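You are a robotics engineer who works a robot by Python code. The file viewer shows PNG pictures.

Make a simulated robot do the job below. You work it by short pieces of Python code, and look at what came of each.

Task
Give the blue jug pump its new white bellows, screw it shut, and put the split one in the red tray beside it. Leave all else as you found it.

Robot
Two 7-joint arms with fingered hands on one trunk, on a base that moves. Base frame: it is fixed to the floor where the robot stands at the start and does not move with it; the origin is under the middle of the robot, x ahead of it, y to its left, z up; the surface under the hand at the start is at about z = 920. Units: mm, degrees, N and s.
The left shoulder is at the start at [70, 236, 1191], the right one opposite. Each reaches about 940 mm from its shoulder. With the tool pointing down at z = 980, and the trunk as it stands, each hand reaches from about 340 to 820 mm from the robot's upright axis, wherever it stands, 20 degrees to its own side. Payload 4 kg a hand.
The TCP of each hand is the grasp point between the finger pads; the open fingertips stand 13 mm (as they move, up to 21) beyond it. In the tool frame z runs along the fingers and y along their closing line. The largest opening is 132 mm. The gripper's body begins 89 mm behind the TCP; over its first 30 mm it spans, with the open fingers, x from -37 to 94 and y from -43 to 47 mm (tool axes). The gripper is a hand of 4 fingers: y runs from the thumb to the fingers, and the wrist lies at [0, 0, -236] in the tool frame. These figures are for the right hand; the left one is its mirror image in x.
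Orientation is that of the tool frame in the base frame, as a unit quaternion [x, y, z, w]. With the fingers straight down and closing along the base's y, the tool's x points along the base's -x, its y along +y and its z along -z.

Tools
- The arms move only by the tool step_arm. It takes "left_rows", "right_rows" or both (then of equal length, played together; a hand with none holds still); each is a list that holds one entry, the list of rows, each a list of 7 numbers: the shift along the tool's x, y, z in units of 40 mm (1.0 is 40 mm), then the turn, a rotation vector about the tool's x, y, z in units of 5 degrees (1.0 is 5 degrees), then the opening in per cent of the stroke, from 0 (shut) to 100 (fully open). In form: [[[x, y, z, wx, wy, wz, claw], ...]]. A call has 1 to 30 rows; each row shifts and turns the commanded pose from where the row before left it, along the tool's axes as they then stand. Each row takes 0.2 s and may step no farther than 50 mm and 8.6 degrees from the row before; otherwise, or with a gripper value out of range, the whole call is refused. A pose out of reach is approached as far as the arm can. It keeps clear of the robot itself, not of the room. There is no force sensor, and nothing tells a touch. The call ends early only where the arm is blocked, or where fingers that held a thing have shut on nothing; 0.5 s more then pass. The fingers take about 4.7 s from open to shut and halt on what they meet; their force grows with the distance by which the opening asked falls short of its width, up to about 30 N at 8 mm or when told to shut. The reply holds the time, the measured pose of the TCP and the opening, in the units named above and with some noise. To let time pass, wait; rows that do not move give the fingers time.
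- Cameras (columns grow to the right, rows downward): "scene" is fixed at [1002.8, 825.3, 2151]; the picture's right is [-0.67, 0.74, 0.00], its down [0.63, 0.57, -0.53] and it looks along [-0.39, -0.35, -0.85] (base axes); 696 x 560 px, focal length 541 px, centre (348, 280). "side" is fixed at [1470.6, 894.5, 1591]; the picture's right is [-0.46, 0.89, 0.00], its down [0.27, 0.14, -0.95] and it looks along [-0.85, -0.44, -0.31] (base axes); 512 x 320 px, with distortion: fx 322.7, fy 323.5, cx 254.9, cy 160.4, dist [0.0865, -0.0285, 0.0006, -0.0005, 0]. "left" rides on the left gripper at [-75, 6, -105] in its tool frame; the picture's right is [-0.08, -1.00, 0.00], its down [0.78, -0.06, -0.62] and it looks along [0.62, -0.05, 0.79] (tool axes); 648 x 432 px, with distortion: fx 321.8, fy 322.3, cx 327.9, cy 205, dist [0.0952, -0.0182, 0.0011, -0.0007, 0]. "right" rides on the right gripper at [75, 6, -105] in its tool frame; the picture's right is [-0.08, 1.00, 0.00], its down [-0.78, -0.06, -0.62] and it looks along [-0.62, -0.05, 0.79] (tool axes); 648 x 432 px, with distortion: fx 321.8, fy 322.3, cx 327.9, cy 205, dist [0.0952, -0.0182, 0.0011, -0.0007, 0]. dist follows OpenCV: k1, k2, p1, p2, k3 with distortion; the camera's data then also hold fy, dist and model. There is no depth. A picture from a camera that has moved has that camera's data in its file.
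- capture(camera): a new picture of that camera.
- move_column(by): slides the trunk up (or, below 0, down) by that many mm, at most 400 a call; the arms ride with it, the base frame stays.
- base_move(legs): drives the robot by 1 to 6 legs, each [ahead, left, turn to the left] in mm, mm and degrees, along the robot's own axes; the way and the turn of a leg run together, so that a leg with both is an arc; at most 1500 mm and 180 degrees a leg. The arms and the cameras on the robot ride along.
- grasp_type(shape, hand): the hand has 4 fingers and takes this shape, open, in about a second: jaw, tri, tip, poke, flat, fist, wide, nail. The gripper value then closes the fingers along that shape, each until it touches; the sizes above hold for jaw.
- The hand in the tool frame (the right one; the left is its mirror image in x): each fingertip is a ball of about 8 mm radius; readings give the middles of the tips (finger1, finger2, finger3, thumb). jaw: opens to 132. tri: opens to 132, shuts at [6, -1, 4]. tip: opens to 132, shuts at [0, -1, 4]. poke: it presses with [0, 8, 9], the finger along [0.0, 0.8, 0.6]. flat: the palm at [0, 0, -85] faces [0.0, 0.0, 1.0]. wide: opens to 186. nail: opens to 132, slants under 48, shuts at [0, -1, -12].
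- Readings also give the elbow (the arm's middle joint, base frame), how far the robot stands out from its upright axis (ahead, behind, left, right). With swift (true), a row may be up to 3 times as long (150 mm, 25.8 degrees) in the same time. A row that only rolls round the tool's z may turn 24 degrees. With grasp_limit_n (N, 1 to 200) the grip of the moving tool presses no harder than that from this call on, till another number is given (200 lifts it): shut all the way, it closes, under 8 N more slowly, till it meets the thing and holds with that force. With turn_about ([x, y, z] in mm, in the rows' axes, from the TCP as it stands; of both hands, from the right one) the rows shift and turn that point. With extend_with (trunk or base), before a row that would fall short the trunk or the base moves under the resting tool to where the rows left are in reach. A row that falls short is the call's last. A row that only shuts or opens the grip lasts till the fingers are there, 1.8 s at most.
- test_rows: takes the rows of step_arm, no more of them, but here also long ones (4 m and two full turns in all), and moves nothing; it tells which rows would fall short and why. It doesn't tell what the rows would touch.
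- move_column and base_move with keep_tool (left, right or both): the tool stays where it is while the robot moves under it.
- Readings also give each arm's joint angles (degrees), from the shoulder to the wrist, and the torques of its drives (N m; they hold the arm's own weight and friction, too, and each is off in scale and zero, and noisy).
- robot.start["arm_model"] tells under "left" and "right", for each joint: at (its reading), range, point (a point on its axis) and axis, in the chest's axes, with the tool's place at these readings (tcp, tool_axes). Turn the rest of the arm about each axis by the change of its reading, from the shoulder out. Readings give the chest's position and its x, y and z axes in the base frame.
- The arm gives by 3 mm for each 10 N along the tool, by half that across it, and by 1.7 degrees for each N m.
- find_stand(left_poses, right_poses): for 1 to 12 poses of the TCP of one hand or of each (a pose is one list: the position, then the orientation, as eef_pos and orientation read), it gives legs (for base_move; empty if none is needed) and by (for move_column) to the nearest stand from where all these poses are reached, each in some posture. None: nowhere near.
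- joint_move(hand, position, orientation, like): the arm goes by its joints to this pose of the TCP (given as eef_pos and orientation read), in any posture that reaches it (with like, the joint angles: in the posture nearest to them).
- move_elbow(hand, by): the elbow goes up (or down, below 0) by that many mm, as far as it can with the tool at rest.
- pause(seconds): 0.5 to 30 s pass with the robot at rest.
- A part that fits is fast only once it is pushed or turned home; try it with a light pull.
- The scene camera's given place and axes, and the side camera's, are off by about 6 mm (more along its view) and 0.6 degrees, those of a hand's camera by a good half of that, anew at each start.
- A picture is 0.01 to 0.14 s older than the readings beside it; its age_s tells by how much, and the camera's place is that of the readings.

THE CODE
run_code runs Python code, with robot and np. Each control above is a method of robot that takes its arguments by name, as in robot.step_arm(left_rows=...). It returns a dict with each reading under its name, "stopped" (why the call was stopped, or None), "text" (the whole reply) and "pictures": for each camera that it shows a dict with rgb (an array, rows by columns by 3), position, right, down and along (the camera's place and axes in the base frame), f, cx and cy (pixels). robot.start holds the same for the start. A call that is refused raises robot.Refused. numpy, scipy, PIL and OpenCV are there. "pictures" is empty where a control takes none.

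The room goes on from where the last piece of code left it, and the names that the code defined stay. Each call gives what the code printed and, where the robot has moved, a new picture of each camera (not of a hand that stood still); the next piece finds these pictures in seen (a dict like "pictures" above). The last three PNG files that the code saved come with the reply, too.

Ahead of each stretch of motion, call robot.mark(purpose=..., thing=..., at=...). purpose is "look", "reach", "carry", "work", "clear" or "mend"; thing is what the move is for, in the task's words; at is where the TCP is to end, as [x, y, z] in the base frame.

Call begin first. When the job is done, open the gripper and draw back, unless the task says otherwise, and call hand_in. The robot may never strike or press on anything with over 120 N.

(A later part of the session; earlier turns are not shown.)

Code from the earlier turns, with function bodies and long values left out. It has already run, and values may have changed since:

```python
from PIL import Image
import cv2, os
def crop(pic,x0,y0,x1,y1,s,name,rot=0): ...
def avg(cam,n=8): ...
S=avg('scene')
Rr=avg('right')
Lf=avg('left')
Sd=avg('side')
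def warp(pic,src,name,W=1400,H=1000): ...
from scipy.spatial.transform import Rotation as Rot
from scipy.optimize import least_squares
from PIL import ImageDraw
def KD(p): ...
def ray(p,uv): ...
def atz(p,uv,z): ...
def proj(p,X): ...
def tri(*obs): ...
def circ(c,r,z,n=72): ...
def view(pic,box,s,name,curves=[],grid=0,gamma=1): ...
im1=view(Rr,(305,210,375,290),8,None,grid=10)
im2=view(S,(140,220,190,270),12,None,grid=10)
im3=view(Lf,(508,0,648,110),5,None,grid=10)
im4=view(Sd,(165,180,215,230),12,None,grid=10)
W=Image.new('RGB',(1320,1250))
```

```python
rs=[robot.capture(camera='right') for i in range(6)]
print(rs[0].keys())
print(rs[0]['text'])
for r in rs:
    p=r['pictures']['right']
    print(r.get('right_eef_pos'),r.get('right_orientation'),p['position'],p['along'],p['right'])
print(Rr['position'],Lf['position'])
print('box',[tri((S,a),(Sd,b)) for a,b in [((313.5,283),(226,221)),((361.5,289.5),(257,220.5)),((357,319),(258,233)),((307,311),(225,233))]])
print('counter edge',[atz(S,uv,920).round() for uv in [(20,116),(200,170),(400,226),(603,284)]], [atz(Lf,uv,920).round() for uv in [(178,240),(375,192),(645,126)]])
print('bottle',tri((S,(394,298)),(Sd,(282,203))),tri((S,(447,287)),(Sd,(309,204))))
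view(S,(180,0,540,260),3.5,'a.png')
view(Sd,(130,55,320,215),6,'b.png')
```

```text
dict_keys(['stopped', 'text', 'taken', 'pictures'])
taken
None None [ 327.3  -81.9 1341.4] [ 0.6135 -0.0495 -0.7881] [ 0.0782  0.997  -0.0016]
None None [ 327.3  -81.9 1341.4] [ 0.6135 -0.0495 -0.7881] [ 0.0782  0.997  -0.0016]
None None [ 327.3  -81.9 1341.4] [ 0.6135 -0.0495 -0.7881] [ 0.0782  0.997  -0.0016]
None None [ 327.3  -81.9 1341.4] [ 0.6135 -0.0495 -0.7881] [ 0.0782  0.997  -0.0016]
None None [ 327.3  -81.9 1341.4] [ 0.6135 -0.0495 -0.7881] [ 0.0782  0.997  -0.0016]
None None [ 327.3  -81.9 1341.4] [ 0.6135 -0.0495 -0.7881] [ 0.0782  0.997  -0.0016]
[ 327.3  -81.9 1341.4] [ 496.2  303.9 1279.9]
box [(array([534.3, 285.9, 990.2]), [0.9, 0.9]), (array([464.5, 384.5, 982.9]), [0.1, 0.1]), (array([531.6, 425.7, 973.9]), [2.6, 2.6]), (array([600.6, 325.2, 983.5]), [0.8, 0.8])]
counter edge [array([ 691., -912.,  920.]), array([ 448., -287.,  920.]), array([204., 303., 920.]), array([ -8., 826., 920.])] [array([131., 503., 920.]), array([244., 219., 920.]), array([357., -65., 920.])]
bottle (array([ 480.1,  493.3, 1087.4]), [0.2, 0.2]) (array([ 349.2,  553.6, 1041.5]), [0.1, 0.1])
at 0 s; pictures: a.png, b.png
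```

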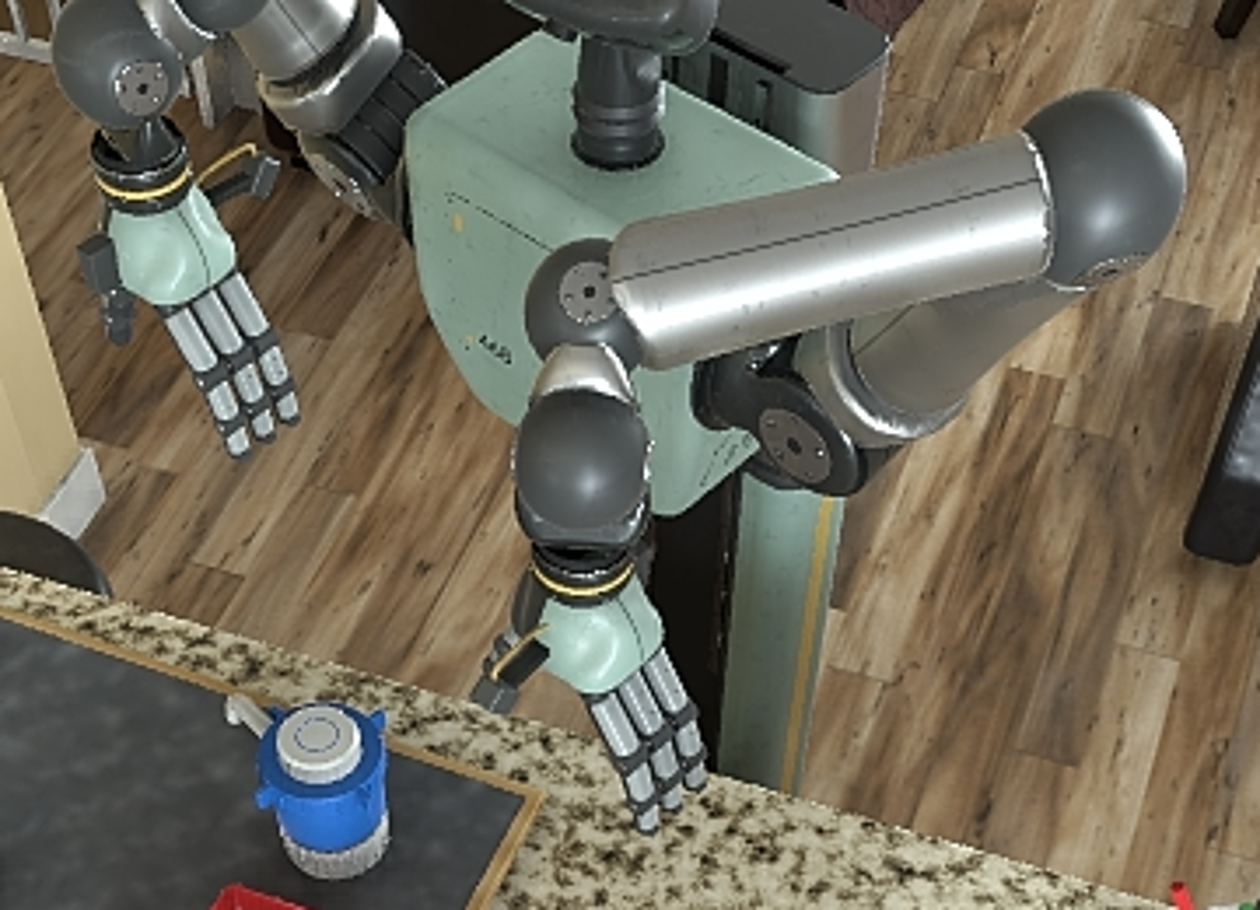

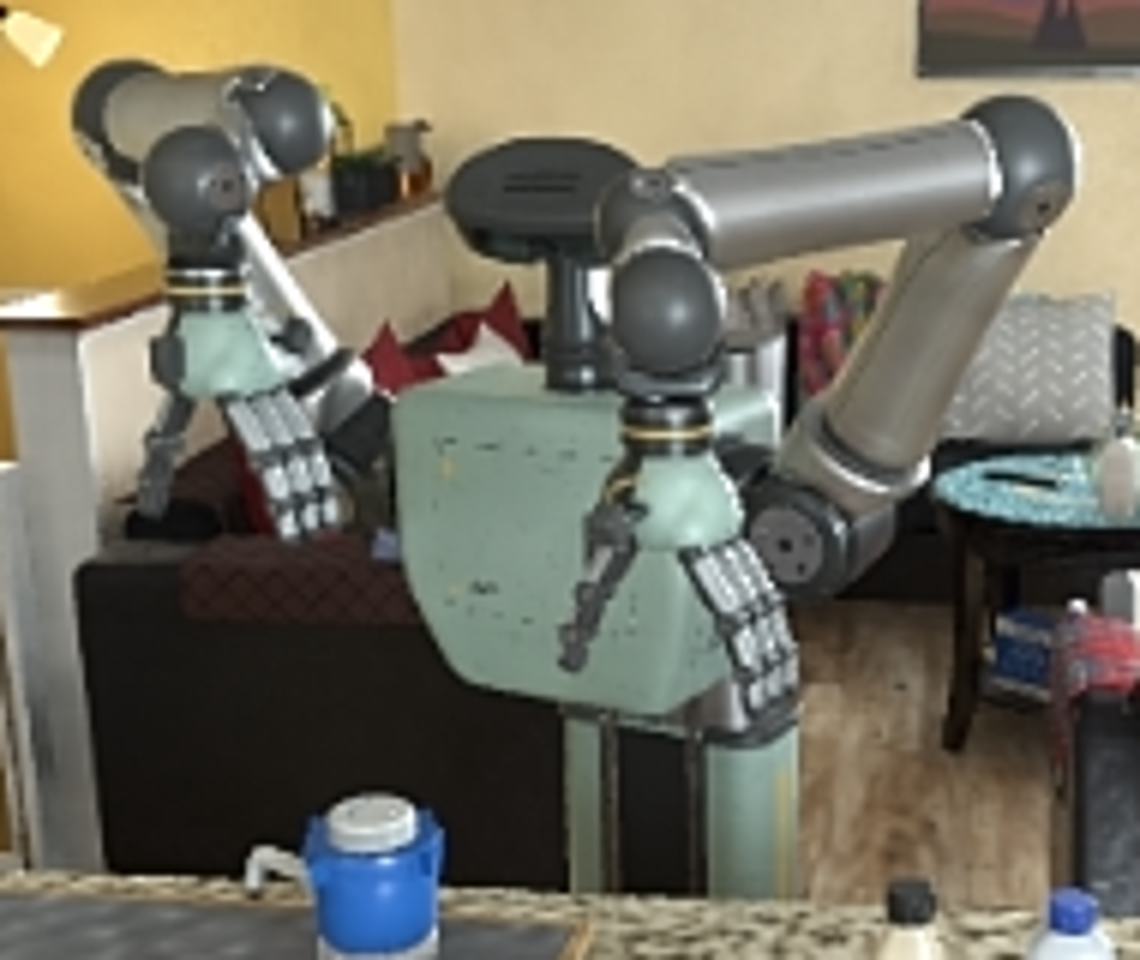

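```python
AM=robot.start['arm_model']
last=dict(robot.start)
def fk(h,q,st=None):
    st=st or last
    m=AM[h];R=np.eye(3);t=np.zeros(3);pts=[]
    for i in range(7):
        p=np.array(m['point'][i]);a=np.array(m['axis'][i]);a=a/np.linalg.norm(a)
        pts.append(R@p+t)
        Ri=Rot.from_rotvec(a*np.radians(q[i]-m['at'][i])).as_matrix()
        t=R@(p-Ri@p)+t;R=R@Ri
    C=np.array(st['chest axes']).T;c=np.array(st['chest position'])
    return C@(R@np.array(m['tcp'])+t)+c, C@R@np.array(m['tool_axes']).T, np.array([C@p+c for p in pts])
def ik(h,p,R,q0,w=0.02):
    rg=np.array(AM[h]['range'])
    def f(q):
        P_,R_,_=fk(h,q)
        return np.r_[P_-p,200*Rot.from_matrix(R.T@R_).as_rotvec(),w*(q-q0)]
    s=least_squares(f,np.clip(q0,rg[:,0]+.1,rg[:,1]-.1),bounds=(rg[:,0],rg[:,1]))
    return s.x,np.linalg.norm(s.fun[:6])
def Rdown(ya):
    a=np.radians(ya);y=np.array([np.cos(a),np.sin(a),0]);z=np.array([0,0,-1.]);return np.stack([np.cross(y,z),y,z],1)
def Rside(az,tilt):
    a=np.radians(az);t=np.radians(tilt)
    z=np.array([np.cos(a)*np.cos(t),np.sin(a)*np.cos(t),-np.sin(t)]);y=np.array([-np.sin(a),np.cos(a),0]);return np.stack([np.cross(y,z),y,z],1)
def pose(h,st=None):
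    st=st or last
    return np.array(st[h+'_eef_pos'],float),Rot.from_quat(st[h+'_orientation']).as_matrix()
np.set_printoptions(precision=2,suppress=True,linewidth=170)
rng=np.random.default_rng(0)
for az in (-35,-45,-55,-65):
    for tilt in (5,):
        q,e=ik('left',np.array([478,86,980.]),Rside(az,tilt),np.array(last['left_joint angles']))
        print(az,tilt,q.round(),round(e,1),fk('left',q)[2][3:6].round().tolist())
        for k in range(4):
            rg=np.array(AM['left']['range'])
            q,e=ik('left',np.array([478,86,980.]),Rside(az,tilt),rng.uniform(rg[:,0],rg[:,1]),0.005)
            if e<1: print('    ',q.round(),round(e,1),fk('left',q)[2][3:6].round().tolist())
for z in (1150,1035):
  for ya in (38,128):
    q,e=ik('right',np.array([478,86,z]),Rdown(ya),np.array(last['right_joint angles']))
    print(ya,q.round(),round(e,1),fk('right',q)[2][3:6].round().tolist())
```

```text
-35 5 [ -49.  147.    9.  144.   43.  -43. -172.] 71.8 [[312.0, 420.0, 1359.0], [315.0, 282.0, 1114.0], [326.0, 208.0, 1090.0]]
     [-18.  36. -14. 142. -10. -23. 122.] 0.0 [[10.0, 434.0, 910.0], [234.0, 277.0, 981.0], [285.0, 221.0, 1001.0]]
-45 5 [ -47.  147.    0.  138.   50.  -21. -172.] 71.0 [[305.0, 424.0, 1365.0], [333.0, 322.0, 1104.0], [356.0, 251.0, 1080.0]]
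-55 5 [ -54.  147.   -4.  127.   61.   -1. -172.] 64.5 [[321.0, 426.0, 1338.0], [362.0, 362.0, 1066.0], [396.0, 294.0, 1048.0]]
-65 5 [ -61.  147.   -3.  117.   69.   12. -172.] 52.1 [[338.0, 426.0, 1305.0], [389.0, 384.0, 1030.0], [428.0, 317.0, 1019.0]]
     [ -3.  42.  -2. 126. -46.  10. 138.] 0.0 [[89.0, 464.0, 928.0], [337.0, 364.0, 1016.0], [378.0, 299.0, 1001.0]]
38 [ 137.   -8. -108.   73.  -83.   51.  129.] 0.0 [[308.0, -159.0, 1433.0], [418.0, 100.0, 1435.0], [478.0, 86.0, 1386.0]]
128 [ 145.   -9. -119.   79.  -63.   60.   50.] 0.0 [[276.0, -157.0, 1460.0], [410.0, 88.0, 1425.0], [478.0, 86.0, 1386.0]]
38 [ 125.   -4. -107.   85.  -74.   36.  141.] 0.0 [[357.0, -182.0, 1380.0], [432.0, 86.0, 1335.0], [478.0, 86.0, 1271.0]]
128 [ 132.   -6. -116.   88.  -60.   43.   58.] 0.0 [[332.0, -173.0, 1411.0], [425.0, 80.0, 1329.0], [478.0, 86.0, 1271.0]]
at 0 s; pictures: none, as the robot has not moved
```

```python
rg=np.array(AM['left']['range'])
for az in (-50,-60):
    sols=[]
    for k in range(120):
        q,e=ik('left',np.array([478,86,980.]),Rside(az,5),rng.uniform(rg[:,0],rg[:,1]),0.002)
        if e<1: sols.append(q)
    sols.sort(key=lambda q:fk('left',q)[2][3][2])
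    pz=-1
    for q in sols:
        pts=fk('left',q)[2]
        if abs(pts[3][2]-pz)>12:
            pz=pts[3][2];print(az,q.round(),pts[3:6].round().tolist())
```

```text
-50 [ -5.  -2.  24. 134. -80. -14. 128.] [[68.0, 237.0, 842.0], [286.0, 333.0, 993.0], [327.0, 266.0, 1001.0]]
-50 [-10.  14.  13. 135. -61. -10. 131.] [[40.0, 326.0, 855.0], [284.0, 332.0, 997.0], [327.0, 266.0, 1001.0]]
-50 [-12.  21.   9. 135. -53.  -9. 132.] [[35.0, 364.0, 868.0], [283.0, 331.0, 998.0], [327.0, 266.0, 1001.0]]
-50 [-13.  29.   4. 136. -44.  -8. 133.] [[34.0, 403.0, 887.0], [282.0, 331.0, 999.0], [327.0, 266.0, 1001.0]]
-50 [-13.  39.  -3. 136. -32.  -7. 135.] [[40.0, 451.0, 918.0], [282.0, 331.0, 1001.0], [327.0, 266.0, 1001.0]]
-50 [-12.  44.  -7. 136. -26.  -6. 136.] [[47.0, 473.0, 936.0], [281.0, 330.0, 1001.0], [327.0, 266.0, 1001.0]]
-50 [ -4.  61. -25. 136.  -5.  -6. 140.] [[86.0, 533.0, 1011.0], [281.0, 330.0, 1002.0], [327.0, 266.0, 1001.0]]
-50 [  1.  65. -33. 136.   0.  -6. 141.] [[99.0, 543.0, 1030.0], [281.0, 330.0, 1003.0], [327.0, 266.0, 1001.0]]
-50 [  6.  68. -40. 136.   4.  -6. 142.] [[110.0, 550.0, 1046.0], [281.0, 330.0, 1003.0], [327.0, 266.0, 1001.0]]
-50 [ 12.  70. -47. 136.   8.  -6. 142.] [[119.0, 554.0, 1058.0], [281.0, 330.0, 1003.0], [327.0, 266.0, 1001.0]]
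-50 [ 20.  72. -57. 136.  12.  -6. 143.] [[131.0, 558.0, 1074.0], [281.0, 330.0, 1003.0], [327.0, 266.0, 1001.0]]
-50 [ 38.  74. -79. 136.  18.  -6. 144.] [[151.0, 561.0, 1098.0], [282.0, 331.0, 1003.0], [327.0, 266.0, 1001.0]]
-50 [ 52.  75. -95. 136.  22.  -6. 145.] [[165.0, 562.0, 1114.0], [282.0, 331.0, 1002.0], [327.0, 266.0, 1001.0]]
-50 [  68.   74. -112.  136.   27.   -7.  146.] [[181.0, 560.0, 1132.0], [282.0, 331.0, 1002.0], [327.0, 266.0, 1001.0]]
-50 [  79.   72. -125.  136.   32.   -7.  146.] [[196.0, 557.0, 1147.0], [283.0, 331.0, 1002.0], [327.0, 266.0, 1001.0]]
-50 [  88.   69. -136.  136.   36.   -7.  147.] [[212.0, 552.0, 1163.0], [283.0, 331.0, 1002.0], [327.0, 266.0, 1001.0]]
-50 [  95.   66. -146.  136.   42.   -8.  148.] [[230.0, 544.0, 1179.0], [284.0, 332.0, 1002.0], [327.0, 266.0, 1001.0]]
-60 [  1.   6.  22. 127. -84.  -5. 131.] [[102.0, 284.0, 847.0], [325.0, 360.0, 1003.0], [360.0, 290.0, 1001.0]]
-60 [ -4.  19.  13. 128. -67.  -0. 133.] [[78.0, 357.0, 864.0], [321.0, 358.0, 1007.0], [360.0, 290.0, 1001.0]]
-60 [ -5.  27.   8. 129. -59.   2. 134.] [[72.0, 395.0, 880.0], [320.0, 357.0, 1009.0], [360.0, 290.0, 1001.0]]
-60 [ -6.  33.   4. 129. -51.   3. 136.] [[70.0, 427.0, 899.0], [319.0, 356.0, 1010.0], [360.0, 290.0, 1001.0]]
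-60 [ -6.  38.   1. 130. -45.   4. 137.] [[70.0, 448.0, 914.0], [318.0, 355.0, 1011.0], [360.0, 290.0, 1001.0]]
-60 [ -5.  50.  -9. 130. -30.   6. 140.] [[79.0, 498.0, 962.0], [316.0, 354.0, 1013.0], [360.0, 290.0, 1001.0]]
-60 [ -3.  56. -15. 130. -22.   7. 142.] [[89.0, 519.0, 989.0], [316.0, 353.0, 1013.0], [360.0, 290.0, 1001.0]]
-60 [ -1.  60. -21. 131. -17.   7. 143.] [[97.0, 531.0, 1008.0], [315.0, 353.0, 1013.0], [360.0, 290.0, 1001.0]]
-60 [  2.  63. -25. 131. -13.   7. 144.] [[104.0, 539.0, 1023.0], [315.0, 353.0, 1013.0], [360.0, 290.0, 1001.0]]
-60 [  7.  67. -33. 131.  -8.   7. 145.] [[114.0, 548.0, 1043.0], [315.0, 353.0, 1013.0], [360.0, 290.0, 1001.0]]
-60 [ 14.  70. -43. 131.  -2.   7. 147.] [[125.0, 555.0, 1064.0], [315.0, 352.0, 1013.0], [360.0, 290.0, 1001.0]]
-60 [ 24.  73. -55. 131.   3.   7. 148.] [[137.0, 560.0, 1084.0], [314.0, 352.0, 1013.0], [360.0, 290.0, 1001.0]]
-60 [ 35.  75. -69. 131.   7.   7. 149.] [[148.0, 563.0, 1100.0], [314.0, 352.0, 1013.0], [360.0, 290.0, 1001.0]]
-60 [ 56.  76. -93. 131.  14.   7. 150.] [[165.0, 564.0, 1125.0], [314.0, 353.0, 1012.0], [360.0, 290.0, 1001.0]]
-60 [  67.   75. -105.  131.   17.    7.  151.] [[175.0, 563.0, 1137.0], [315.0, 353.0, 1012.0], [360.0, 290.0, 1001.0]]
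-60 [  78.   74. -118.  130.   21.    7.  152.] [[186.0, 561.0, 1151.0], [315.0, 353.0, 1012.0], [360.0, 290.0, 1001.0]]
-60 [  93.   70. -137.  130.   28.    6.  154.] [[207.0, 555.0, 1175.0], [315.0, 353.0, 1011.0], [360.0, 290.0, 1001.0]]
-60 [-66. 137.   4. 129.  64.   1. 161.] [[315.0, 471.0, 1265.0], [321.0, 357.0, 1008.0], [360.0, 290.0, 1001.0]]
-60 [-66. 146.  -3. 128.  74.  -2. 162.] [[343.0, 433.0, 1278.0], [323.0, 359.0, 1007.0], [360.0, 290.0, 1001.0]]
at 0 s; pictures: none, as the robot has not moved
```

```python
PC=np.array([478,86.])
RL=Rside(-55,6)
q0=np.array(last['left_joint angles'])
for back,up in [(90,30),(110,50),(100,70)]:
    pre=np.array([*PC,980])-RL[:,2]*back+[0,0,up]
    q,e=ik('left',pre,RL,np.array([0,72,-35,138,0,0,143.]))
    print(pre,q.round(),e,fk('left',q)[2][3:6].round().tolist())
pre=np.array([*PC,980])-RL[:,2]*90+[0,0,30]
qL,e=ik('left',pre,RL,np.array([0,72,-35,138,0,0,143.]))
for s in np.linspace(0,1,13):
    p,R,pts=fk('left',q0+(qL-q0)*s)
    print(round(s,2),p.round(),'fing',(p+R@[0,80,10]).round(),'th',(p+R@[0,-80,10]).round(),'cam',(p+R@[-90,0,-105]).round(),'el',pts[3].round(),'wr',pts[5].round())
```

```text
[ 426.66  159.32 1019.41] [  2.  99. -45. 142.  24.  12. 153.] 0.00793224867633036 [[90.0, 582.0, 1224.0], [237.0, 406.0, 1059.0], [292.0, 352.0, 1044.0]]
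[ 415.25  175.61 1041.5 ] [  8. 106. -52. 144.  29.  15. 156.] 0.009379136609944065 [[78.0, 575.0, 1267.0], [223.0, 419.0, 1082.0], [280.0, 368.0, 1066.0]]
[ 420.96  167.47 1060.45] [-44. 146. -34. 144.  84.  10. 161.] 1.3622441972243713 [[281.0, 443.0, 1373.0], [233.0, 416.0, 1097.0], [288.0, 361.0, 1084.0]]
0.0 [ 418.  294. 1177.] fing [ 418.  374. 1167.] th [ 417.  214. 1167.] cam [ 507.  294. 1282.] el [ 132.  414. 1483.] wr [ 417.  295. 1413.]
0.08 [ 427.  309. 1146.] fing [ 399.  382. 1130.] th [ 456.  234. 1142.] cam [ 509.  349. 1250.] el [ 128.  436. 1469.] wr [ 421.  326. 1382.]
0.17 [ 434.  316. 1114.] fing [ 381.  372. 1092.] th [ 489.  256. 1116.] cam [ 495.  393. 1211.] el [ 124.  458. 1453.] wr [ 422.  353. 1347.]
0.25 [ 438.  315. 1083.] fing [ 367.  345. 1059.] th [ 510.  280. 1087.] cam [ 469.  421. 1166.] el [ 120.  478. 1436.] wr [ 419.  375. 1310.]
0.33 [ 439.  307. 1054.] fing [ 361.  306. 1034.] th [ 520.  302. 1055.] cam [ 434.  429. 1120.] el [ 116.  497. 1416.] wr [ 413.  391. 1273.]
0.42 [ 438.  293. 1029.] fing [ 365.  261. 1022.] th [ 515.  316. 1018.] cam [ 395.  415. 1077.] el [ 112.  514. 1396.] wr [ 404.  402. 1235.]
0.5 [ 437.  274. 1009.] fing [ 379.  219. 1022.] th [498. 317. 980.] cam [ 359.  382. 1045.] el [ 108.  529. 1374.] wr [ 392.  407. 1199.]
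0.58 [434. 251. 996.] fing [ 402.  186. 1031.] th [471. 303. 946.] cam [ 331.  337. 1030.] el [ 104.  543. 1350.] wr [ 378.  407. 1164.]
0.67 [431. 227. 990.] fing [ 430.  168. 1045.] th [438. 271. 923.] cam [ 315.  288. 1033.] el [ 101.  555. 1326.] wr [ 363.  402. 1133.]
0.75 [429. 204. 990.] fing [ 459.  166. 1055.] th [406. 226. 916.] cam [ 313.  246. 1053.] el [  98.  564. 1301.] wr [ 346.  393. 1105.]
0.83 [427. 184. 997.] fing [ 482.  175. 1054.] th [380. 176. 932.] cam [ 325.  222. 1082.] el [  95.  572. 1276.] wr [ 328.  381. 1080.]
0.92 [ 426.  168. 1007.] fing [ 496.  188. 1041.] th [366. 132. 968.] cam [ 347.  220. 1108.] el [  92.  578. 1250.] wr [ 310.  367. 1060.]
1.0 [ 427.  159. 1019.] fing [ 498.  197. 1018.] th [ 367.  105. 1018.] cam [ 372.  237. 1120.] el [  90.  582. 1224.] wr [ 292.  352. 1044.]
at 0 s; pictures: none, as the robot has not moved
```

```python
for pre,tilt in [((440,180,1100),15),((450,175,1110),20),((450,190,1110),10),((440,170,1100),25)]:
  for az in (-60,):
    qL,e=ik('left',np.array(pre,float),Rside(az,tilt),np.array([0,100,-35,138,0,0,143.]))
    print(pre,tilt,qL.round(),round(e,2))
    for s in np.linspace(0,1,9)[2:]:
        p,R,pts=fk('left',q0+(qL-q0)*s)
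        print('   ',round(s,2),p.round(),'fing',(p+R@[0,80,10]).round(),'th',(p+R@[0,-80,10]).round(),'cam',(p+R@[-90,0,-105]).round(),'el',pts[3].round(),'wr',pts[5].round())
```

```text
(440, 180, 1100) 15 [ 119.  103. -116.  141.  -23.   19.  172.] 1.05
    0.25 [ 391.  423. 1167.] fing [ 317.  421. 1134.] th [ 470.  421. 1181.] cam [ 364.  527. 1253.] el [  -4.  481. 1427.] wr [ 322.  458. 1390.]
    0.38 [ 384.  441. 1136.] fing [ 329.  386. 1116.] th [ 447.  491. 1139.] cam [ 292.  532. 1185.] el [ -47.  509. 1372.] wr [ 287.  505. 1342.]
    0.5 [ 392.  426. 1103.] fing [ 374.  349. 1118.] th [ 420.  495. 1072.] cam [ 266.  475. 1131.] el [ -67.  533. 1310.] wr [ 272.  521. 1283.]
    0.62 [ 411.  383. 1080.] fing [ 429.  323. 1132.] th [ 404.  431. 1017.] cam [ 279.  394. 1120.] el [ -63.  552. 1250.] wr [ 278.  510. 1229.]
    0.75 [ 431.  320. 1075.] fing [ 479.  300. 1137.] th [ 396.  326. 1003.] cam [ 314.  323. 1148.] el [ -41.  566. 1201.] wr [ 296.  476. 1189.]
    0.88 [ 443.  248. 1084.] fing [ 510.  264. 1124.] th [ 386.  217. 1036.] cam [ 357.  277. 1189.] el [  -6.  575. 1168.] wr [ 315.  429. 1168.]
    1.0 [ 440.  180. 1100.] fing [ 514.  212. 1097.] th [ 375.  132. 1097.] cam [ 401.  248. 1213.] el [  34.  580. 1155.] wr [ 326.  378. 1160.]
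(450, 175, 1110) 20 [ 163.  107. -147.  139.  -42.   18.  172.] 11.19
    0.25 [ 359.  464. 1186.] fing [ 288.  451. 1150.] th [ 437.  476. 1204.] cam [ 312.  564. 1269.] el [ -50.  479. 1409.] wr [ 274.  491. 1405.]
    0.38 [ 344.  488. 1144.] fing [ 302.  422. 1126.] th [ 397.  550. 1146.] cam [ 235.  563. 1184.] el [ -99.  506. 1331.] wr [ 227.  544. 1342.]
    0.5 [ 360.  467. 1100.] fing [ 355.  391. 1124.] th [ 376.  537. 1061.] cam [ 226.  496. 1121.] el [-110.  529. 1245.] wr [ 219.  559. 1266.]
    0.62 [ 395.  410. 1074.] fing [ 420.  361. 1132.] th [ 382.  449. 1004.] cam [ 262.  409. 1113.] el [ -87.  546. 1170.] wr [ 246.  537. 1206.]
    0.75 [ 430.  332. 1073.] fing [ 479.  321. 1136.] th [ 392.  329. 1002.] cam [ 314.  335. 1148.] el [ -40.  558. 1118.] wr [ 286.  490. 1175.]
    0.88 [ 449.  249. 1089.] fing [ 517.  267. 1127.] th [ 391.  216. 1043.] cam [ 366.  280. 1195.] el [  17.  566. 1095.] wr [ 321.  431. 1170.]
    1.0 [ 450.  179. 1106.] fing [ 524.  209. 1105.] th [ 384.  132. 1100.] cam [ 412.  239. 1224.] el [  69.  572. 1099.] wr [ 339.  374. 1180.]
(450, 190, 1110) 10 [ 70. 102. -78. 138.  -4.  22. 172.] 0.45
    0.25 [ 420.  372. 1148.] fing [ 345.  383. 1119.] th [ 498.  357. 1158.] cam [ 416.  480. 1235.] el [  48.  478. 1439.] wr [ 369.  418. 1374.]
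    0.38 [ 422.  381. 1125.] fing [ 356.  339. 1105.] th [ 494.  417. 1126.] cam [ 354.  488. 1180.] el [  17.  506. 1404.] wr [ 348.  457. 1336.]
    0.5 [ 428.  370. 1102.] fing [ 394.  298. 1114.] th [ 470.  433. 1075.] cam [ 316.  443. 1137.] el [  -2.  530. 1363.] wr [ 334.  476. 1291.]
    0.62 [ 438.  340. 1087.] fing [ 444.  274. 1134.] th [ 441.  394. 1028.] cam [ 309.  371. 1127.] el [  -9.  549. 1319.] wr [ 327.  476. 1245.]
    0.75 [ 447.  295. 1083.] fing [ 489.  266. 1145.] th [ 415.  311. 1011.] cam [ 328.  309. 1153.] el [  -5.  564. 1277.] wr [ 327.  459. 1205.]
    0.88 [ 452.  243. 1092.] fing [ 519.  255. 1136.] th [ 396.  216. 1041.] cam [ 364.  275. 1193.] el [  10.  575. 1240.] wr [ 331.  430. 1172.]
    1.0 [ 450.  190. 1110.] fing [ 524.  221. 1108.] th [ 386.  142. 1108.] cam [ 406.  266. 1217.] el [  34.  581. 1211.] wr [ 334.  392. 1151.]
(440, 170, 1100) 25 [ 164.  106. -147.  140.  -45.   17.  172.] 18.16
    0.25 [ 356.  465. 1184.] fing [ 285.  450. 1148.] th [ 434.  476. 1201.] cam [ 309.  564. 1267.] el [ -50.  480. 1408.] wr [ 273.  491. 1403.]
    0.38 [ 341.  486. 1140.] fing [ 299.  420. 1122.] th [ 393.  548. 1141.] cam [ 232.  561. 1181.] el [ -98.  508. 1329.] wr [ 227.  542. 1339.]
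    0.5 [ 356.  463. 1094.] fing [ 352.  386. 1118.] th [ 372.  532. 1056.] cam [ 223.  492. 1118.] el [-108.  530. 1243.] wr [ 221.  554. 1264.]
    0.62 [ 391.  404. 1067.] fing [ 417.  353. 1124.] th [377. 444. 999.] cam [ 259.  404. 1110.] el [ -84.  548. 1169.] wr [ 247.  531. 1206.]
    0.75 [ 424.  325. 1066.] fing [ 475.  311. 1127.] th [384. 325. 995.] cam [ 310.  328. 1144.] el [ -36.  560. 1119.] wr [ 287.  482. 1176.]
    0.88 [ 441.  243. 1079.] fing [ 510.  258. 1117.] th [ 381.  214. 1033.] cam [ 361.  270. 1189.] el [  21.  568. 1098.] wr [ 319.  423. 1172.]
    1.0 [ 440.  176. 1093.] fing [ 515.  205. 1093.] th [ 374.  130. 1085.] cam [ 405.  229. 1216.] el [  72.  573. 1105.] wr [ 334.  367. 1182.]
at 0 s; pictures: none, as the robot has not moved
```

```python
keep=last
for up in (100,160):
    last=dict(keep); last['chest position']=list(np.array(keep['chest position'])+[0,0,up])
    print('UP',up)
    for pre,tilt in [((420,170,1075),8),((415,178,1060),8)]:
        qL,e=ik('left',np.array(pre,float),Rside(-55,tilt),np.array([-10,80,-15,135,0,0,140.]))
        print(pre,tilt,qL.round(),round(e,2))
        for s in np.linspace(0,1,9)[3:]:
            p,R,pts=fk('left',q0+(qL-q0)*s)
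            print('   ',round(s,2),p.round(),'fing',(p+R@[0,80,10]).round(),'th',(p+R@[0,-80,10]).round(),'cam',(p+R@[-90,0,-105]).round(),'el',pts[3].round(),'wr',pts[5].round())
    q,e=ik('left',np.array([478,86,980.]),Rside(-55,5),qL);print('grip',q.round(),e,fk('left',q)[2][3:6].round().tolist())
    qr=np.array(last['right_joint angles'])
    for p,ya in [((478,86,1150),38),((478,86,1035),38),((478,86,1035),128),((478,86,1035),218),((478,86,1035),308),((575,-60,950),218),((709,-98,990),128),((612,166,995),128)]:
        qr,e=ik('right',np.array(p,float),Rdown(ya),qr,np.array([1,1,1,1,1,1,0.01])*.02);print(p,ya,qr.round(),round(e,1),fk('right',qr)[2][3].round())
last=keep
```

```text
UP 100
(420, 170, 1075) 8 [-15.  98. -35. 138.  27.  14. 148.] 0.01
    0.38 [ 440.  286. 1124.] fing [ 361.  273. 1112.] th [ 520.  290. 1117.] cam [ 425.  412. 1178.] el [ 138.  505. 1500.] wr [ 423.  389. 1336.]
    0.5 [ 435.  259. 1088.] fing [ 375.  208. 1104.] th [ 498.  298. 1057.] cam [ 366.  373. 1124.] el [ 135.  529. 1466.] wr [ 406.  399. 1276.]
    0.62 [ 429.  227. 1067.] fing [ 409.  165. 1115.] th [ 452.  274. 1006.] cam [ 323.  308. 1106.] el [ 130.  549. 1430.] wr [ 382.  400. 1222.]
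    0.75 [ 423.  198. 1061.] fing [ 452.  159. 1125.] th [399. 220. 987.] cam [ 311.  247. 1126.] el [ 123.  564. 1392.] wr [ 353.  393. 1175.]
    0.88 [ 420.  177. 1065.] fing [ 485.  181. 1112.] th [ 363.  156. 1012.] cam [ 332.  222. 1162.] el [ 114.  575. 1354.] wr [ 320.  379. 1137.]
    1.0 [ 420.  170. 1075.] fing [ 491.  208. 1074.] th [ 360.  116. 1074.] cam [ 368.  245. 1179.] el [ 102.  581. 1315.] wr [ 286.  362. 1108.]
(415, 178, 1060) 8 [-17.  98. -36. 136.  29.  16. 147.] 0.01
    0.38 [ 440.  287. 1120.] fing [ 360.  274. 1110.] th [ 520.  290. 1112.] cam [ 426.  414. 1173.] el [ 140.  506. 1498.] wr [ 426.  393. 1331.]
    0.5 [ 434.  261. 1084.] fing [ 373.  211. 1101.] th [ 497.  299. 1050.] cam [ 367.  376. 1119.] el [ 138.  530. 1463.] wr [ 408.  404. 1269.]
    0.62 [ 427.  231. 1061.] fing [ 407.  170. 1110.] th [450. 277. 999.] cam [ 322.  313. 1100.] el [ 133.  550. 1427.] wr [ 383.  406. 1213.]
    0.75 [ 420.  203. 1052.] fing [ 450.  165. 1116.] th [396. 225. 978.] cam [ 309.  254. 1117.] el [ 125.  565. 1388.] wr [ 353.  400. 1164.]
    0.88 [ 416.  184. 1054.] fing [ 482.  188. 1100.] th [ 359.  163. 1001.] cam [ 329.  230. 1150.] el [ 115.  576. 1349.] wr [ 318.  387. 1124.]
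    1.0 [ 415.  178. 1060.] fing [ 486.  216. 1059.] th [ 355.  124. 1059.] cam [ 363.  253. 1164.] el [ 102.  582. 1310.] wr [ 281.  370. 1093.]
grip [  6.  62. -48. 121.   4.   9. 133.] 0.006939605859823032 [[110.0, 530.0, 1109.0], [292.0, 336.0, 1017.0], [343.0, 279.0, 1001.0]]
(478, 86, 1150) 38 [ 132.   -5. -114.   87.  -64.   43.  145.] 0.0 [ 332. -175. 1511.]
(478, 86, 1035) 38 [ 121.   -7. -119.   91.  -57.   31.  151.] 0.0 [ 370. -168. 1455.]
(478, 86, 1035) 128 [ 121.   -7. -119.   91.  -57.   31.   61.] 0.0 [ 370. -168. 1455.]
(478, 86, 1035) 218 [ 121.   -7. -119.   91.  -57.   31.  -29.] 0.0 [ 370. -168. 1455.]
(478, 86, 1035) 308 [ 121.   -7. -119.   91.  -57.   31. -119.] 0.0 [ 370. -168. 1455.]
(575, -60, 950) 218 [ 111.    7. -131.   84.  -54.   24.  -50.] 0.0 [ 401. -254. 1396.]
(709, -98, 990) 128 [ 104.   -7. -147.   39.  -56.   52.   18.] 0.1 [ 409. -175. 1345.]
(612, 166, 995) 128 [ 106.  -23. -127.   46.  -59.   38.   39.] 24.6 [ 373.  -77. 1355.]
UP 160
(420, 170, 1075) 8 [-26.  85. -24. 131.  17.  17. 140.] 0.01
    0.38 [ 444.  283. 1175.] fing [ 365.  271. 1166.] th [ 525.  286. 1166.] cam [ 432.  413. 1222.] el [ 147.  523. 1532.] wr [ 433.  399. 1380.]
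    0.5 [ 441.  258. 1133.] fing [ 380.  210. 1154.] th [ 504.  294. 1098.] cam [ 374.  376. 1164.] el [ 143.  548. 1487.] wr [ 418.  411. 1313.]
    0.62 [ 435.  230. 1104.] fing [ 415.  171. 1156.] th [ 458.  273. 1040.] cam [ 331.  314. 1140.] el [ 133.  566. 1439.] wr [ 394.  412. 1249.]
    0.75 [ 429.  202. 1087.] fing [ 459.  166. 1152.] th [ 404.  221. 1012.] cam [ 318.  255. 1151.] el [ 118.  578. 1391.] wr [ 362.  403. 1192.]
    0.88 [ 424.  181. 1078.] fing [ 489.  186. 1125.] th [ 367.  159. 1026.] cam [ 336.  229. 1174.] el [  99.  582. 1343.] wr [ 325.  385. 1145.]
    1.0 [ 420.  170. 1075.] fing [ 491.  208. 1074.] th [ 360.  116. 1074.] cam [ 368.  245. 1179.] el [  75.  580. 1297.] wr [ 286.  362. 1108.]
(415, 178, 1060) 8 [-28.  84. -25. 129.  18.  19. 139.] 0.01
    0.38 [ 445.  285. 1173.] fing [ 365.  272. 1165.] th [ 525.  287. 1163.] cam [ 433.  415. 1218.] el [ 148.  524. 1530.] wr [ 436.  403. 1377.]
    0.5 [ 441.  261. 1130.] fing [ 380.  213. 1152.] th [ 503.  296. 1094.] cam [ 375.  379. 1159.] el [ 144.  549. 1483.] wr [ 420.  417. 1307.]
    0.62 [ 434.  234. 1099.] fing [ 415.  177. 1152.] th [ 457.  276. 1034.] cam [ 331.  319. 1135.] el [ 133.  567. 1435.] wr [ 395.  419. 1241.]
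    0.75 [ 427.  208. 1079.] fing [ 457.  173. 1144.] th [ 403.  227. 1004.] cam [ 317.  263. 1143.] el [ 118.  579. 1386.] wr [ 362.  410. 1182.]
    0.88 [ 421.  189. 1067.] fing [ 487.  194. 1113.] th [ 363.  166. 1015.] cam [ 334.  238. 1163.] el [  97.  583. 1338.] wr [ 323.  394. 1132.]
    1.0 [ 415.  178. 1060.] fing [ 486.  216. 1059.] th [ 355.  124. 1059.] cam [ 363.  253. 1164.] el [  71.  579. 1293.] wr [ 281.  370. 1093.]
grip [ -1.  53. -41. 112.  -2.  15. 125.] 0.007036135160071243 [[88.0, 501.0, 1125.0], [291.0, 333.0, 1024.0], [343.0, 279.0, 1001.0]]
(478, 86, 1150) 38 [ 126.   -6. -116.   90.  -60.   36.  149.] 0.0 [ 354. -174. 1543.]
(478, 86, 1035) 38 [ 115.   -8. -122.   90.  -54.   25.  151.] 0.0 [ 385. -159. 1478.]
(478, 86, 1035) 128 [ 115.   -8. -122.   90.  -54.   25.   61.] 0.0 [ 385. -159. 1478.]
(478, 86, 1035) 218 [ 115.   -8. -122.   90.  -54.   25.  -29.] 0.0 [ 385. -159. 1478.]
(478, 86, 1035) 308 [ 115.   -8. -122.   90.  -54.   25. -119.] 0.0 [ 385. -159. 1478.]
(575, -60, 950) 218 [ 104.    5. -133.   81.  -51.   20.  -51.] 0.0 [ 412. -245. 1416.]
(709, -98, 990) 128 [  96.   -8. -147.   34.  -54.   49.   17.] 0.1 [ 412. -170. 1360.]
(612, 166, 995) 128 [  97.  -23. -124.   42.  -61.   30.   35.] 26.7 [ 379.  -76. 1370.]
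at 0 s; pictures: none, as the robot has not moved
```

```python
keep=last
last=dict(keep); last['chest position']=list(np.array(keep['chest position'])+[0,0,100])
for p in [(612,166,995),(618,148,995),(622,135,995),(618,148,1100)]:
    for ya in (38,90,128,180,218,270,308):
        qr,e=ik('right',np.array(p,float),Rdown(ya),np.array([121,-7,-119,91,-57,31,189.-ya]),np.array([1,1,1,1,1,1,0.01])*.02);print(p,ya,qr.round(),round(e,1),fk('right',qr)[2][3].round())
        break
last=keep
Q=lambda R:Rot.from_matrix(R).as_quat().tolist()
print(robot.find_stand(left_poses=[[478,86,980]+Q(Rside(-55,5))],right_poses=[[478,86,1035]+Q(Rdown(38)),[618,148,995]+Q(Rdown(90)),[709,-98,990]+Q(Rdown(90))]))
```

```text
(612, 166, 995) 38 [ 106.  -23. -127.   46.  -59.   38.  129.] 24.6 [ 373.  -77. 1355.]
(618, 148, 995) 38 [ 107.  -23. -131.   46.  -57.   42.  130.] 19.1 [ 373.  -79. 1359.]
(622, 135, 995) 38 [ 107.  -23. -135.   46.  -55.   45.  131.] 15.0 [ 373.  -80. 1362.]
(618, 148, 1100) 38 [ 122.  -23. -139.   52.  -43.   58.  143.] 19.7 [ 346.  -81. 1436.]
{'stopped': None, 'text': 'legs: [[75.0, 75.0, 0.0]]\nby: 0.0', 'legs': [[75.0, 75.0, 0.0]], 'by': 0.0, 'pictures': {}}
at 0 s; pictures: scene, side
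```

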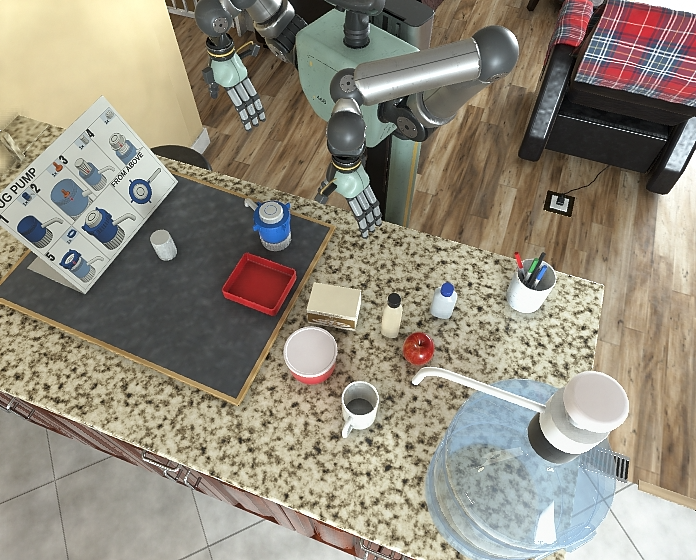

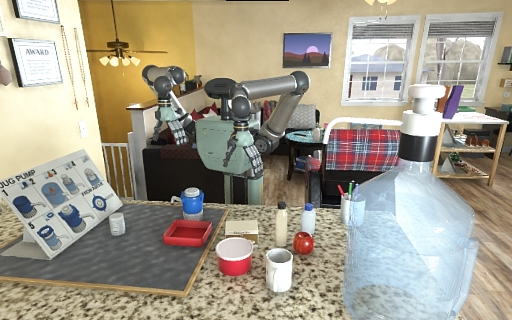

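```python
keep=last
for turn,up in [(20,0),(20,80)]:
    last=dict(keep); last['chest position']=list(np.array(keep['chest position'])+[0,0,up])
    last['chest axes']=(Rot.from_euler('z',turn,degrees=True).as_matrix()@np.array(keep['chest axes']).T).T
    print('TURN',turn,'UP',up)
    for pre,tilt in [((420,170,1085),6),((415,178,1110),6)]:
        qL,e=ik('left',np.array(pre,float),Rside(-52,tilt),np.array([-10,80,-15,135,0,0,140.]))
        print(pre,tilt,qL.round(),round(e,2))
        for s in np.linspace(0,1,9)[0:]:
            p,R,pts=fk('left',q0+(qL-q0)*s)
            print('   ',round(s,2),p.round(),'fing',(p+R@[0,80,10]).round(),'th',(p+R@[0,-80,10]).round(),'cam',(p+R@[-90,0,-105]).round(),'el',pts[3].round(),'wr',pts[5].round())
    q,e=ik('left',np.array([478,86,980.]),Rside(-52,5),qL);print('grip',q.round(),e,fk('left',q)[2][3:6].round().tolist())
    qr=np.array(last['right_joint angles'])
    for p,ya in [((478,86,1150),38),((478,86,1035),38),((478,86,1035),128),((478,86,1035),218),((478,86,1035),308),((575,-60,950),218),((709,-98,990),128),((612,166,995),128),((612,166,1100),128)]:
        qr,e=ik('right',np.array(p,float),Rdown(ya),qr,np.array([1,1,1,1,1,1,0.01])*.02);print(p,ya,qr.round(),round(e,1),fk('right',qr)[2][3].round())
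last=keep
print('stool',[atz(Rr,uv,650).round() for uv in [(50,130),(180,60),(140,0),(0,90)]])
```

```text
TURN 20 UP 0
(420, 170, 1085) 6 [ 27.  58. -29. 136. -31.   5. 162.] 0.01
    0.0 [ 292.  419. 1177.] fing [ 265.  494. 1167.] th [ 319.  343. 1167.] cam [ 376.  449. 1282.] el [ -17.  433. 1483.] wr [ 291.  419. 1413.]
    0.12 [ 290.  453. 1149.] fing [ 225.  494. 1126.] th [ 358.  409. 1153.] cam [ 325.  539. 1252.] el [ -57.  479. 1444.] wr [ 259.  476. 1383.]
    0.25 [ 295.  467. 1114.] fing [ 220.  457. 1085.] th [ 375.  473. 1124.] cam [ 264.  576. 1193.] el [ -88.  518. 1393.] wr [ 234.  516. 1337.]
    0.38 [ 309.  460. 1078.] fing [ 254.  403. 1063.] th [ 372.  510. 1075.] cam [ 220.  554. 1125.] el [-108.  548. 1333.] wr [ 220.  535. 1283.]
    0.5 [ 333.  432. 1048.] fing [ 313.  356. 1065.] th [ 362.  499. 1015.] cam [ 208.  485. 1077.] el [-114.  569. 1267.] wr [ 219.  533. 1228.]
    0.62 [ 361.  385. 1030.] fing [ 378.  324. 1081.] th [355. 434. 967.] cam [ 228.  397. 1068.] el [-106.  580. 1200.] wr [ 228.  512. 1178.]
    0.75 [ 389.  322. 1030.] fing [ 435.  303. 1094.] th [356. 328. 957.] cam [ 269.  321. 1098.] el [ -83.  581. 1135.] wr [ 244.  472. 1140.]
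    0.88 [ 411.  249. 1049.] fing [ 474.  272. 1093.] th [361. 210. 999.] cam [ 317.  272. 1147.] el [ -49.  571. 1075.] wr [ 261.  418. 1117.]
    1.0 [ 420.  170. 1085.] fing [ 489.  211. 1084.] th [ 363.  113. 1084.] cam [ 361.  245. 1185.] el [  -4.  551. 1026.] wr [ 275.  355. 1110.]
(415, 178, 1110) 6 [ 29.  60. -26. 137. -31.   6. 166.] 0.02
    0.0 [ 292.  419. 1177.] fing [ 265.  494. 1167.] th [ 319.  343. 1167.] cam [ 376.  449. 1282.] el [ -17.  433. 1483.] wr [ 291.  419. 1413.]
    0.12 [ 290.  451. 1152.] fing [ 224.  492. 1129.] th [ 358.  408. 1155.] cam [ 324.  537. 1255.] el [ -58.  477. 1446.] wr [ 258.  473. 1385.]
    0.25 [ 295.  464. 1120.] fing [ 220.  453. 1092.] th [ 374.  471. 1130.] cam [ 262.  572. 1200.] el [ -90.  515. 1397.] wr [ 233.  511. 1344.]
    0.38 [ 309.  457. 1088.] fing [ 255.  400. 1073.] th [ 371.  508. 1086.] cam [ 218.  549. 1136.] el [-110.  545. 1339.] wr [ 219.  529. 1294.]
    0.5 [ 332.  430. 1062.] fing [ 313.  353. 1079.] th [ 360.  498. 1030.] cam [ 207.  480. 1092.] el [-116.  567. 1275.] wr [ 217.  528. 1243.]
    0.62 [ 360.  384. 1049.] fing [ 378.  324. 1099.] th [353. 434. 985.] cam [ 227.  394. 1087.] el [-108.  579. 1210.] wr [ 225.  509. 1197.]
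    0.75 [ 387.  324. 1052.] fing [ 433.  306. 1115.] th [354. 330. 978.] cam [ 267.  321. 1120.] el [ -86.  582. 1146.] wr [ 240.  472. 1162.]
    0.88 [ 408.  254. 1073.] fing [ 471.  278. 1117.] th [ 357.  215. 1023.] cam [ 313.  276. 1171.] el [ -51.  576. 1089.] wr [ 257.  422. 1141.]
    1.0 [ 415.  178. 1110.] fing [ 484.  219. 1109.] th [ 358.  121. 1109.] cam [ 356.  253. 1210.] el [  -6.  559. 1042.] wr [ 270.  363. 1135.]
grip [ 26.  39. -45. 121. -26.  -3. 140.] 0.006252974780963564 [[54.0, 480.0, 944.0], [287.0, 335.0, 1005.0], [333.0, 271.0, 1001.0]]
(478, 86, 1150) 38 [ 145.   17. -117.   98.  -75.   50.  147.] 0.0 [ 368. -196. 1460.]
(478, 86, 1035) 38 [ 134.   19. -119.  108.  -65.   35.  158.] 0.0 [ 414. -197. 1414.]
(478, 86, 1035) 128 [ 134.   19. -119.  108.  -65.   35.   68.] 0.0 [ 414. -197. 1414.]
(478, 86, 1035) 218 [ 134.   19. -119.  108.  -65.   35.  -22.] 0.0 [ 414. -197. 1414.]
(478, 86, 1035) 308 [ 134.   19. -119.  108.  -65.   35. -112.] 0.0 [ 414. -197. 1414.]
(575, -60, 950) 218 [ 129.   37. -133.  107.  -65.   24.  -45.] 0.0 [ 437. -298. 1355.]
(709, -98, 990) 128 [ 124.   29. -140.   72.  -69.   38.   19.] 0.0 [ 454. -245. 1348.]
(612, 166, 995) 128 [ 121.    0. -130.   66.  -66.   44.   46.] 0.0 [ 429.  -72. 1349.]
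(612, 166, 1100) 128 [ 129.   -6. -137.   56.  -73.   60.   36.] 0.0 [ 389.  -49. 1391.]
TURN 20 UP 80
(420, 170, 1085) 6 [ 17.  56. -32. 131. -27.   7. 147.] 0.01
    0.0 [ 292.  419. 1257.] fing [ 265.  494. 1247.] th [ 319.  343. 1247.] cam [ 376.  449. 1362.] el [ -17.  433. 1563.] wr [ 291.  419. 1493.]
    0.12 [ 291.  454. 1223.] fing [ 227.  497. 1200.] th [ 358.  409. 1226.] cam [ 329.  541. 1323.] el [ -52.  482. 1522.] wr [ 263.  482. 1456.]
    0.25 [ 296.  470. 1179.] fing [ 221.  462. 1152.] th [ 376.  472. 1188.] cam [ 271.  582. 1256.] el [ -81.  523. 1469.] wr [ 241.  527. 1402.]
    0.38 [ 308.  464. 1134.] fing [ 249.  410. 1121.] th [ 374.  510. 1129.] cam [ 225.  564. 1180.] el [-100.  553. 1407.] wr [ 227.  550. 1338.]
    0.5 [ 328.  436. 1093.] fing [ 303.  362. 1112.] th [ 362.  501. 1059.] cam [ 208.  498. 1122.] el [-108.  573. 1339.] wr [ 223.  549. 1272.]
    0.62 [ 354.  389. 1064.] fing [ 367.  328. 1116.] th [351. 437. 999.] cam [ 222.  410. 1102.] el [-104.  581. 1268.] wr [ 230.  527. 1210.]
    0.75 [ 381.  325. 1051.] fing [ 425.  305. 1115.] th [348. 332. 978.] cam [ 261.  331. 1120.] el [ -89.  577. 1199.] wr [ 243.  484. 1160.]
    0.88 [ 405.  250. 1058.] fing [ 468.  272. 1102.] th [ 353.  214. 1008.] cam [ 311.  277. 1156.] el [ -63.  561. 1134.] wr [ 260.  425. 1125.]
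    1.0 [ 420.  170. 1085.] fing [ 489.  211. 1084.] th [ 363.  113. 1084.] cam [ 361.  245. 1185.] el [ -28.  534. 1078.] wr [ 275.  355. 1110.]
(415, 178, 1110) 6 [ 18.  58. -30. 133. -27.   8. 152.] 0.01
    0.0 [ 292.  419. 1257.] fing [ 265.  494. 1247.] th [ 319.  343. 1247.] cam [ 376.  449. 1362.] el [ -17.  433. 1563.] wr [ 291.  419. 1493.]
    0.12 [ 291.  452. 1224.] fing [ 226.  495. 1201.] th [ 358.  407. 1227.] cam [ 329.  538. 1325.] el [ -52.  480. 1524.] wr [ 263.  479. 1457.]
    0.25 [ 296.  466. 1184.] fing [ 220.  458. 1156.] th [ 376.  469. 1192.] cam [ 270.  578. 1261.] el [ -81.  520. 1473.] wr [ 241.  521. 1407.]
    0.38 [ 308.  459. 1141.] fing [ 249.  405. 1128.] th [ 374.  506. 1137.] cam [ 224.  559. 1189.] el [-100.  550. 1413.] wr [ 227.  542. 1347.]
    0.5 [ 328.  432. 1105.] fing [ 303.  357. 1123.] th [ 361.  497. 1071.] cam [ 207.  492. 1135.] el [-109.  571. 1347.] wr [ 223.  542. 1285.]
    0.62 [ 352.  386. 1079.] fing [ 366.  325. 1131.] th [ 349.  435. 1016.] cam [ 221.  406. 1119.] el [-105.  581. 1279.] wr [ 229.  521. 1228.]
    0.75 [ 379.  325. 1071.] fing [ 423.  304. 1134.] th [345. 332. 998.] cam [ 259.  329. 1140.] el [ -91.  579. 1212.] wr [ 241.  482. 1181.]
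    0.88 [ 401.  254. 1081.] fing [ 465.  276. 1125.] th [ 350.  217. 1031.] cam [ 307.  280. 1179.] el [ -65.  567. 1148.] wr [ 257.  428. 1149.]
    1.0 [ 415.  178. 1110.] fing [ 484.  219. 1109.] th [ 358.  121. 1109.] cam [ 356.  253. 1210.] el [ -31.  543. 1093.] wr [ 270.  363. 1135.]
grip [ 19.  36. -47. 113. -24.   4. 129.] 0.00546927750109284 [[32.0, 460.0, 1001.0], [283.0, 331.0, 1011.0], [333.0, 271.0, 1001.0]]
(478, 86, 1150) 38 [ 137.   19. -118.  106.  -68.   40.  156.] 0.0 [ 402. -200. 1508.]
(478, 86, 1035) 38 [ 126.   19. -122.  111.  -60.   25.  161.] 0.0 [ 442. -183. 1455.]
(478, 86, 1035) 128 [ 126.   19. -122.  111.  -60.   25.   71.] 0.0 [ 442. -183. 1455.]
(478, 86, 1035) 218 [ 126.   19. -122.  111.  -60.   25.  -19.] 0.0 [ 442. -183. 1455.]
(478, 86, 1035) 308 [ 126.   19. -122.  111.  -60.   25. -109.] 0.0 [ 442. -183. 1455.]
(575, -60, 950) 218 [ 120.   37. -136.  106.  -58.   16.  -44.] 0.0 [ 460. -287. 1395.]
(709, -98, 990) 128 [ 117.   31. -139.   74.  -62.   31.   23.] 0.0 [ 471. -250. 1388.]
(612, 166, 995) 128 [ 113.    1. -131.   68.  -60.   36.   50.] 0.0 [ 449.  -71. 1388.]
(612, 166, 1100) 128 [ 123.   -1. -130.   64.  -68.   46.   44.] 0.0 [ 422.  -69. 1440.]
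stool [array([ 610., -718.,  650.]), array([ 482., -387.,  650.]), array([ 385., -419.,  650.]), array([ 522., -760.,  650.])]
at 0 s; pictures: none, as the robot has not moved
```

```python
LOG=[]
def upd(r):
    global last
    last={**last,**{k:v for k,v in r.items() if k!='pictures'}}
    LOG.append(last)
    if r.get('stopped'): print('STOPPED:',r['stopped'])
    return r
VIEWS={'right':[Rr],'left':[Lf]}
robot.mark(purpose='reach',thing='blue jug pump',at=[478,86,980])
r=upd(robot.base_move(legs=[[0,0,16]]))
print(r['text'])
for h in VIEWS: VIEWS[h].append(avg(h,4))
```

```text
time: 1.8
left_eef_pos: [323.0, 401.7, 1175.8]
left_orientation: [-0.139, 0.99, -0.001, 0.0]
left_width: 131.7
left_shape: jaw
left_fingertips: [[-22.7, 73.7, 5.6], [0.3, 74.3, 4.9], [23.5, 73.6, 4.6], [0.0, -76.6, 3.6]]
left_joint angles: [-6.9, 146.5, 29.5, 113.8, -71.0, 55.5, -126.6]
left_joint torques: [13.81, 6.23, 6.26, -8.21, 0.03, -0.04, -0.02]
left_elbow: [14.9, 434.4, 1485.1]
right_eef_pos: [409.1, 23.8, 1236.4]
right_orientation: [-0.138, 0.99, -0.001, -0.001]
right_width: 132.3
right_shape: jaw
right_fingertips: [[23.7, 73.9, 4.4], [-0.3, 73.8, 5.3], [-23.2, 74.2, 4.8], [-0.3, -74.7, 3.8]]
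right_joint angles: [157.4, 19.6, -112.4, 102.6, -83.7, 61.5, 73.1]
right_joint torques: [9.17, 1.82, 3.68, -6.66, 0.01, 0.02, -0.07]
right_elbow: [289.6, -254.8, 1499.7]
trunk travel left (down, up): [-671.0, 269.0]
robot x, y, heading: [0.3, 0.5, 15.9]
stands out: [521.0, 288.0, 497.0, 394.0]
chest position: [2.5, 2.0, 1190.9]
chest axes: [[0.9616, 0.2746, -0.0023], [-0.2746, 0.9616, -0.001], [0.0019, 0.0016, 1.0]]
at 2 s; pictures: scene, right, left, side
```

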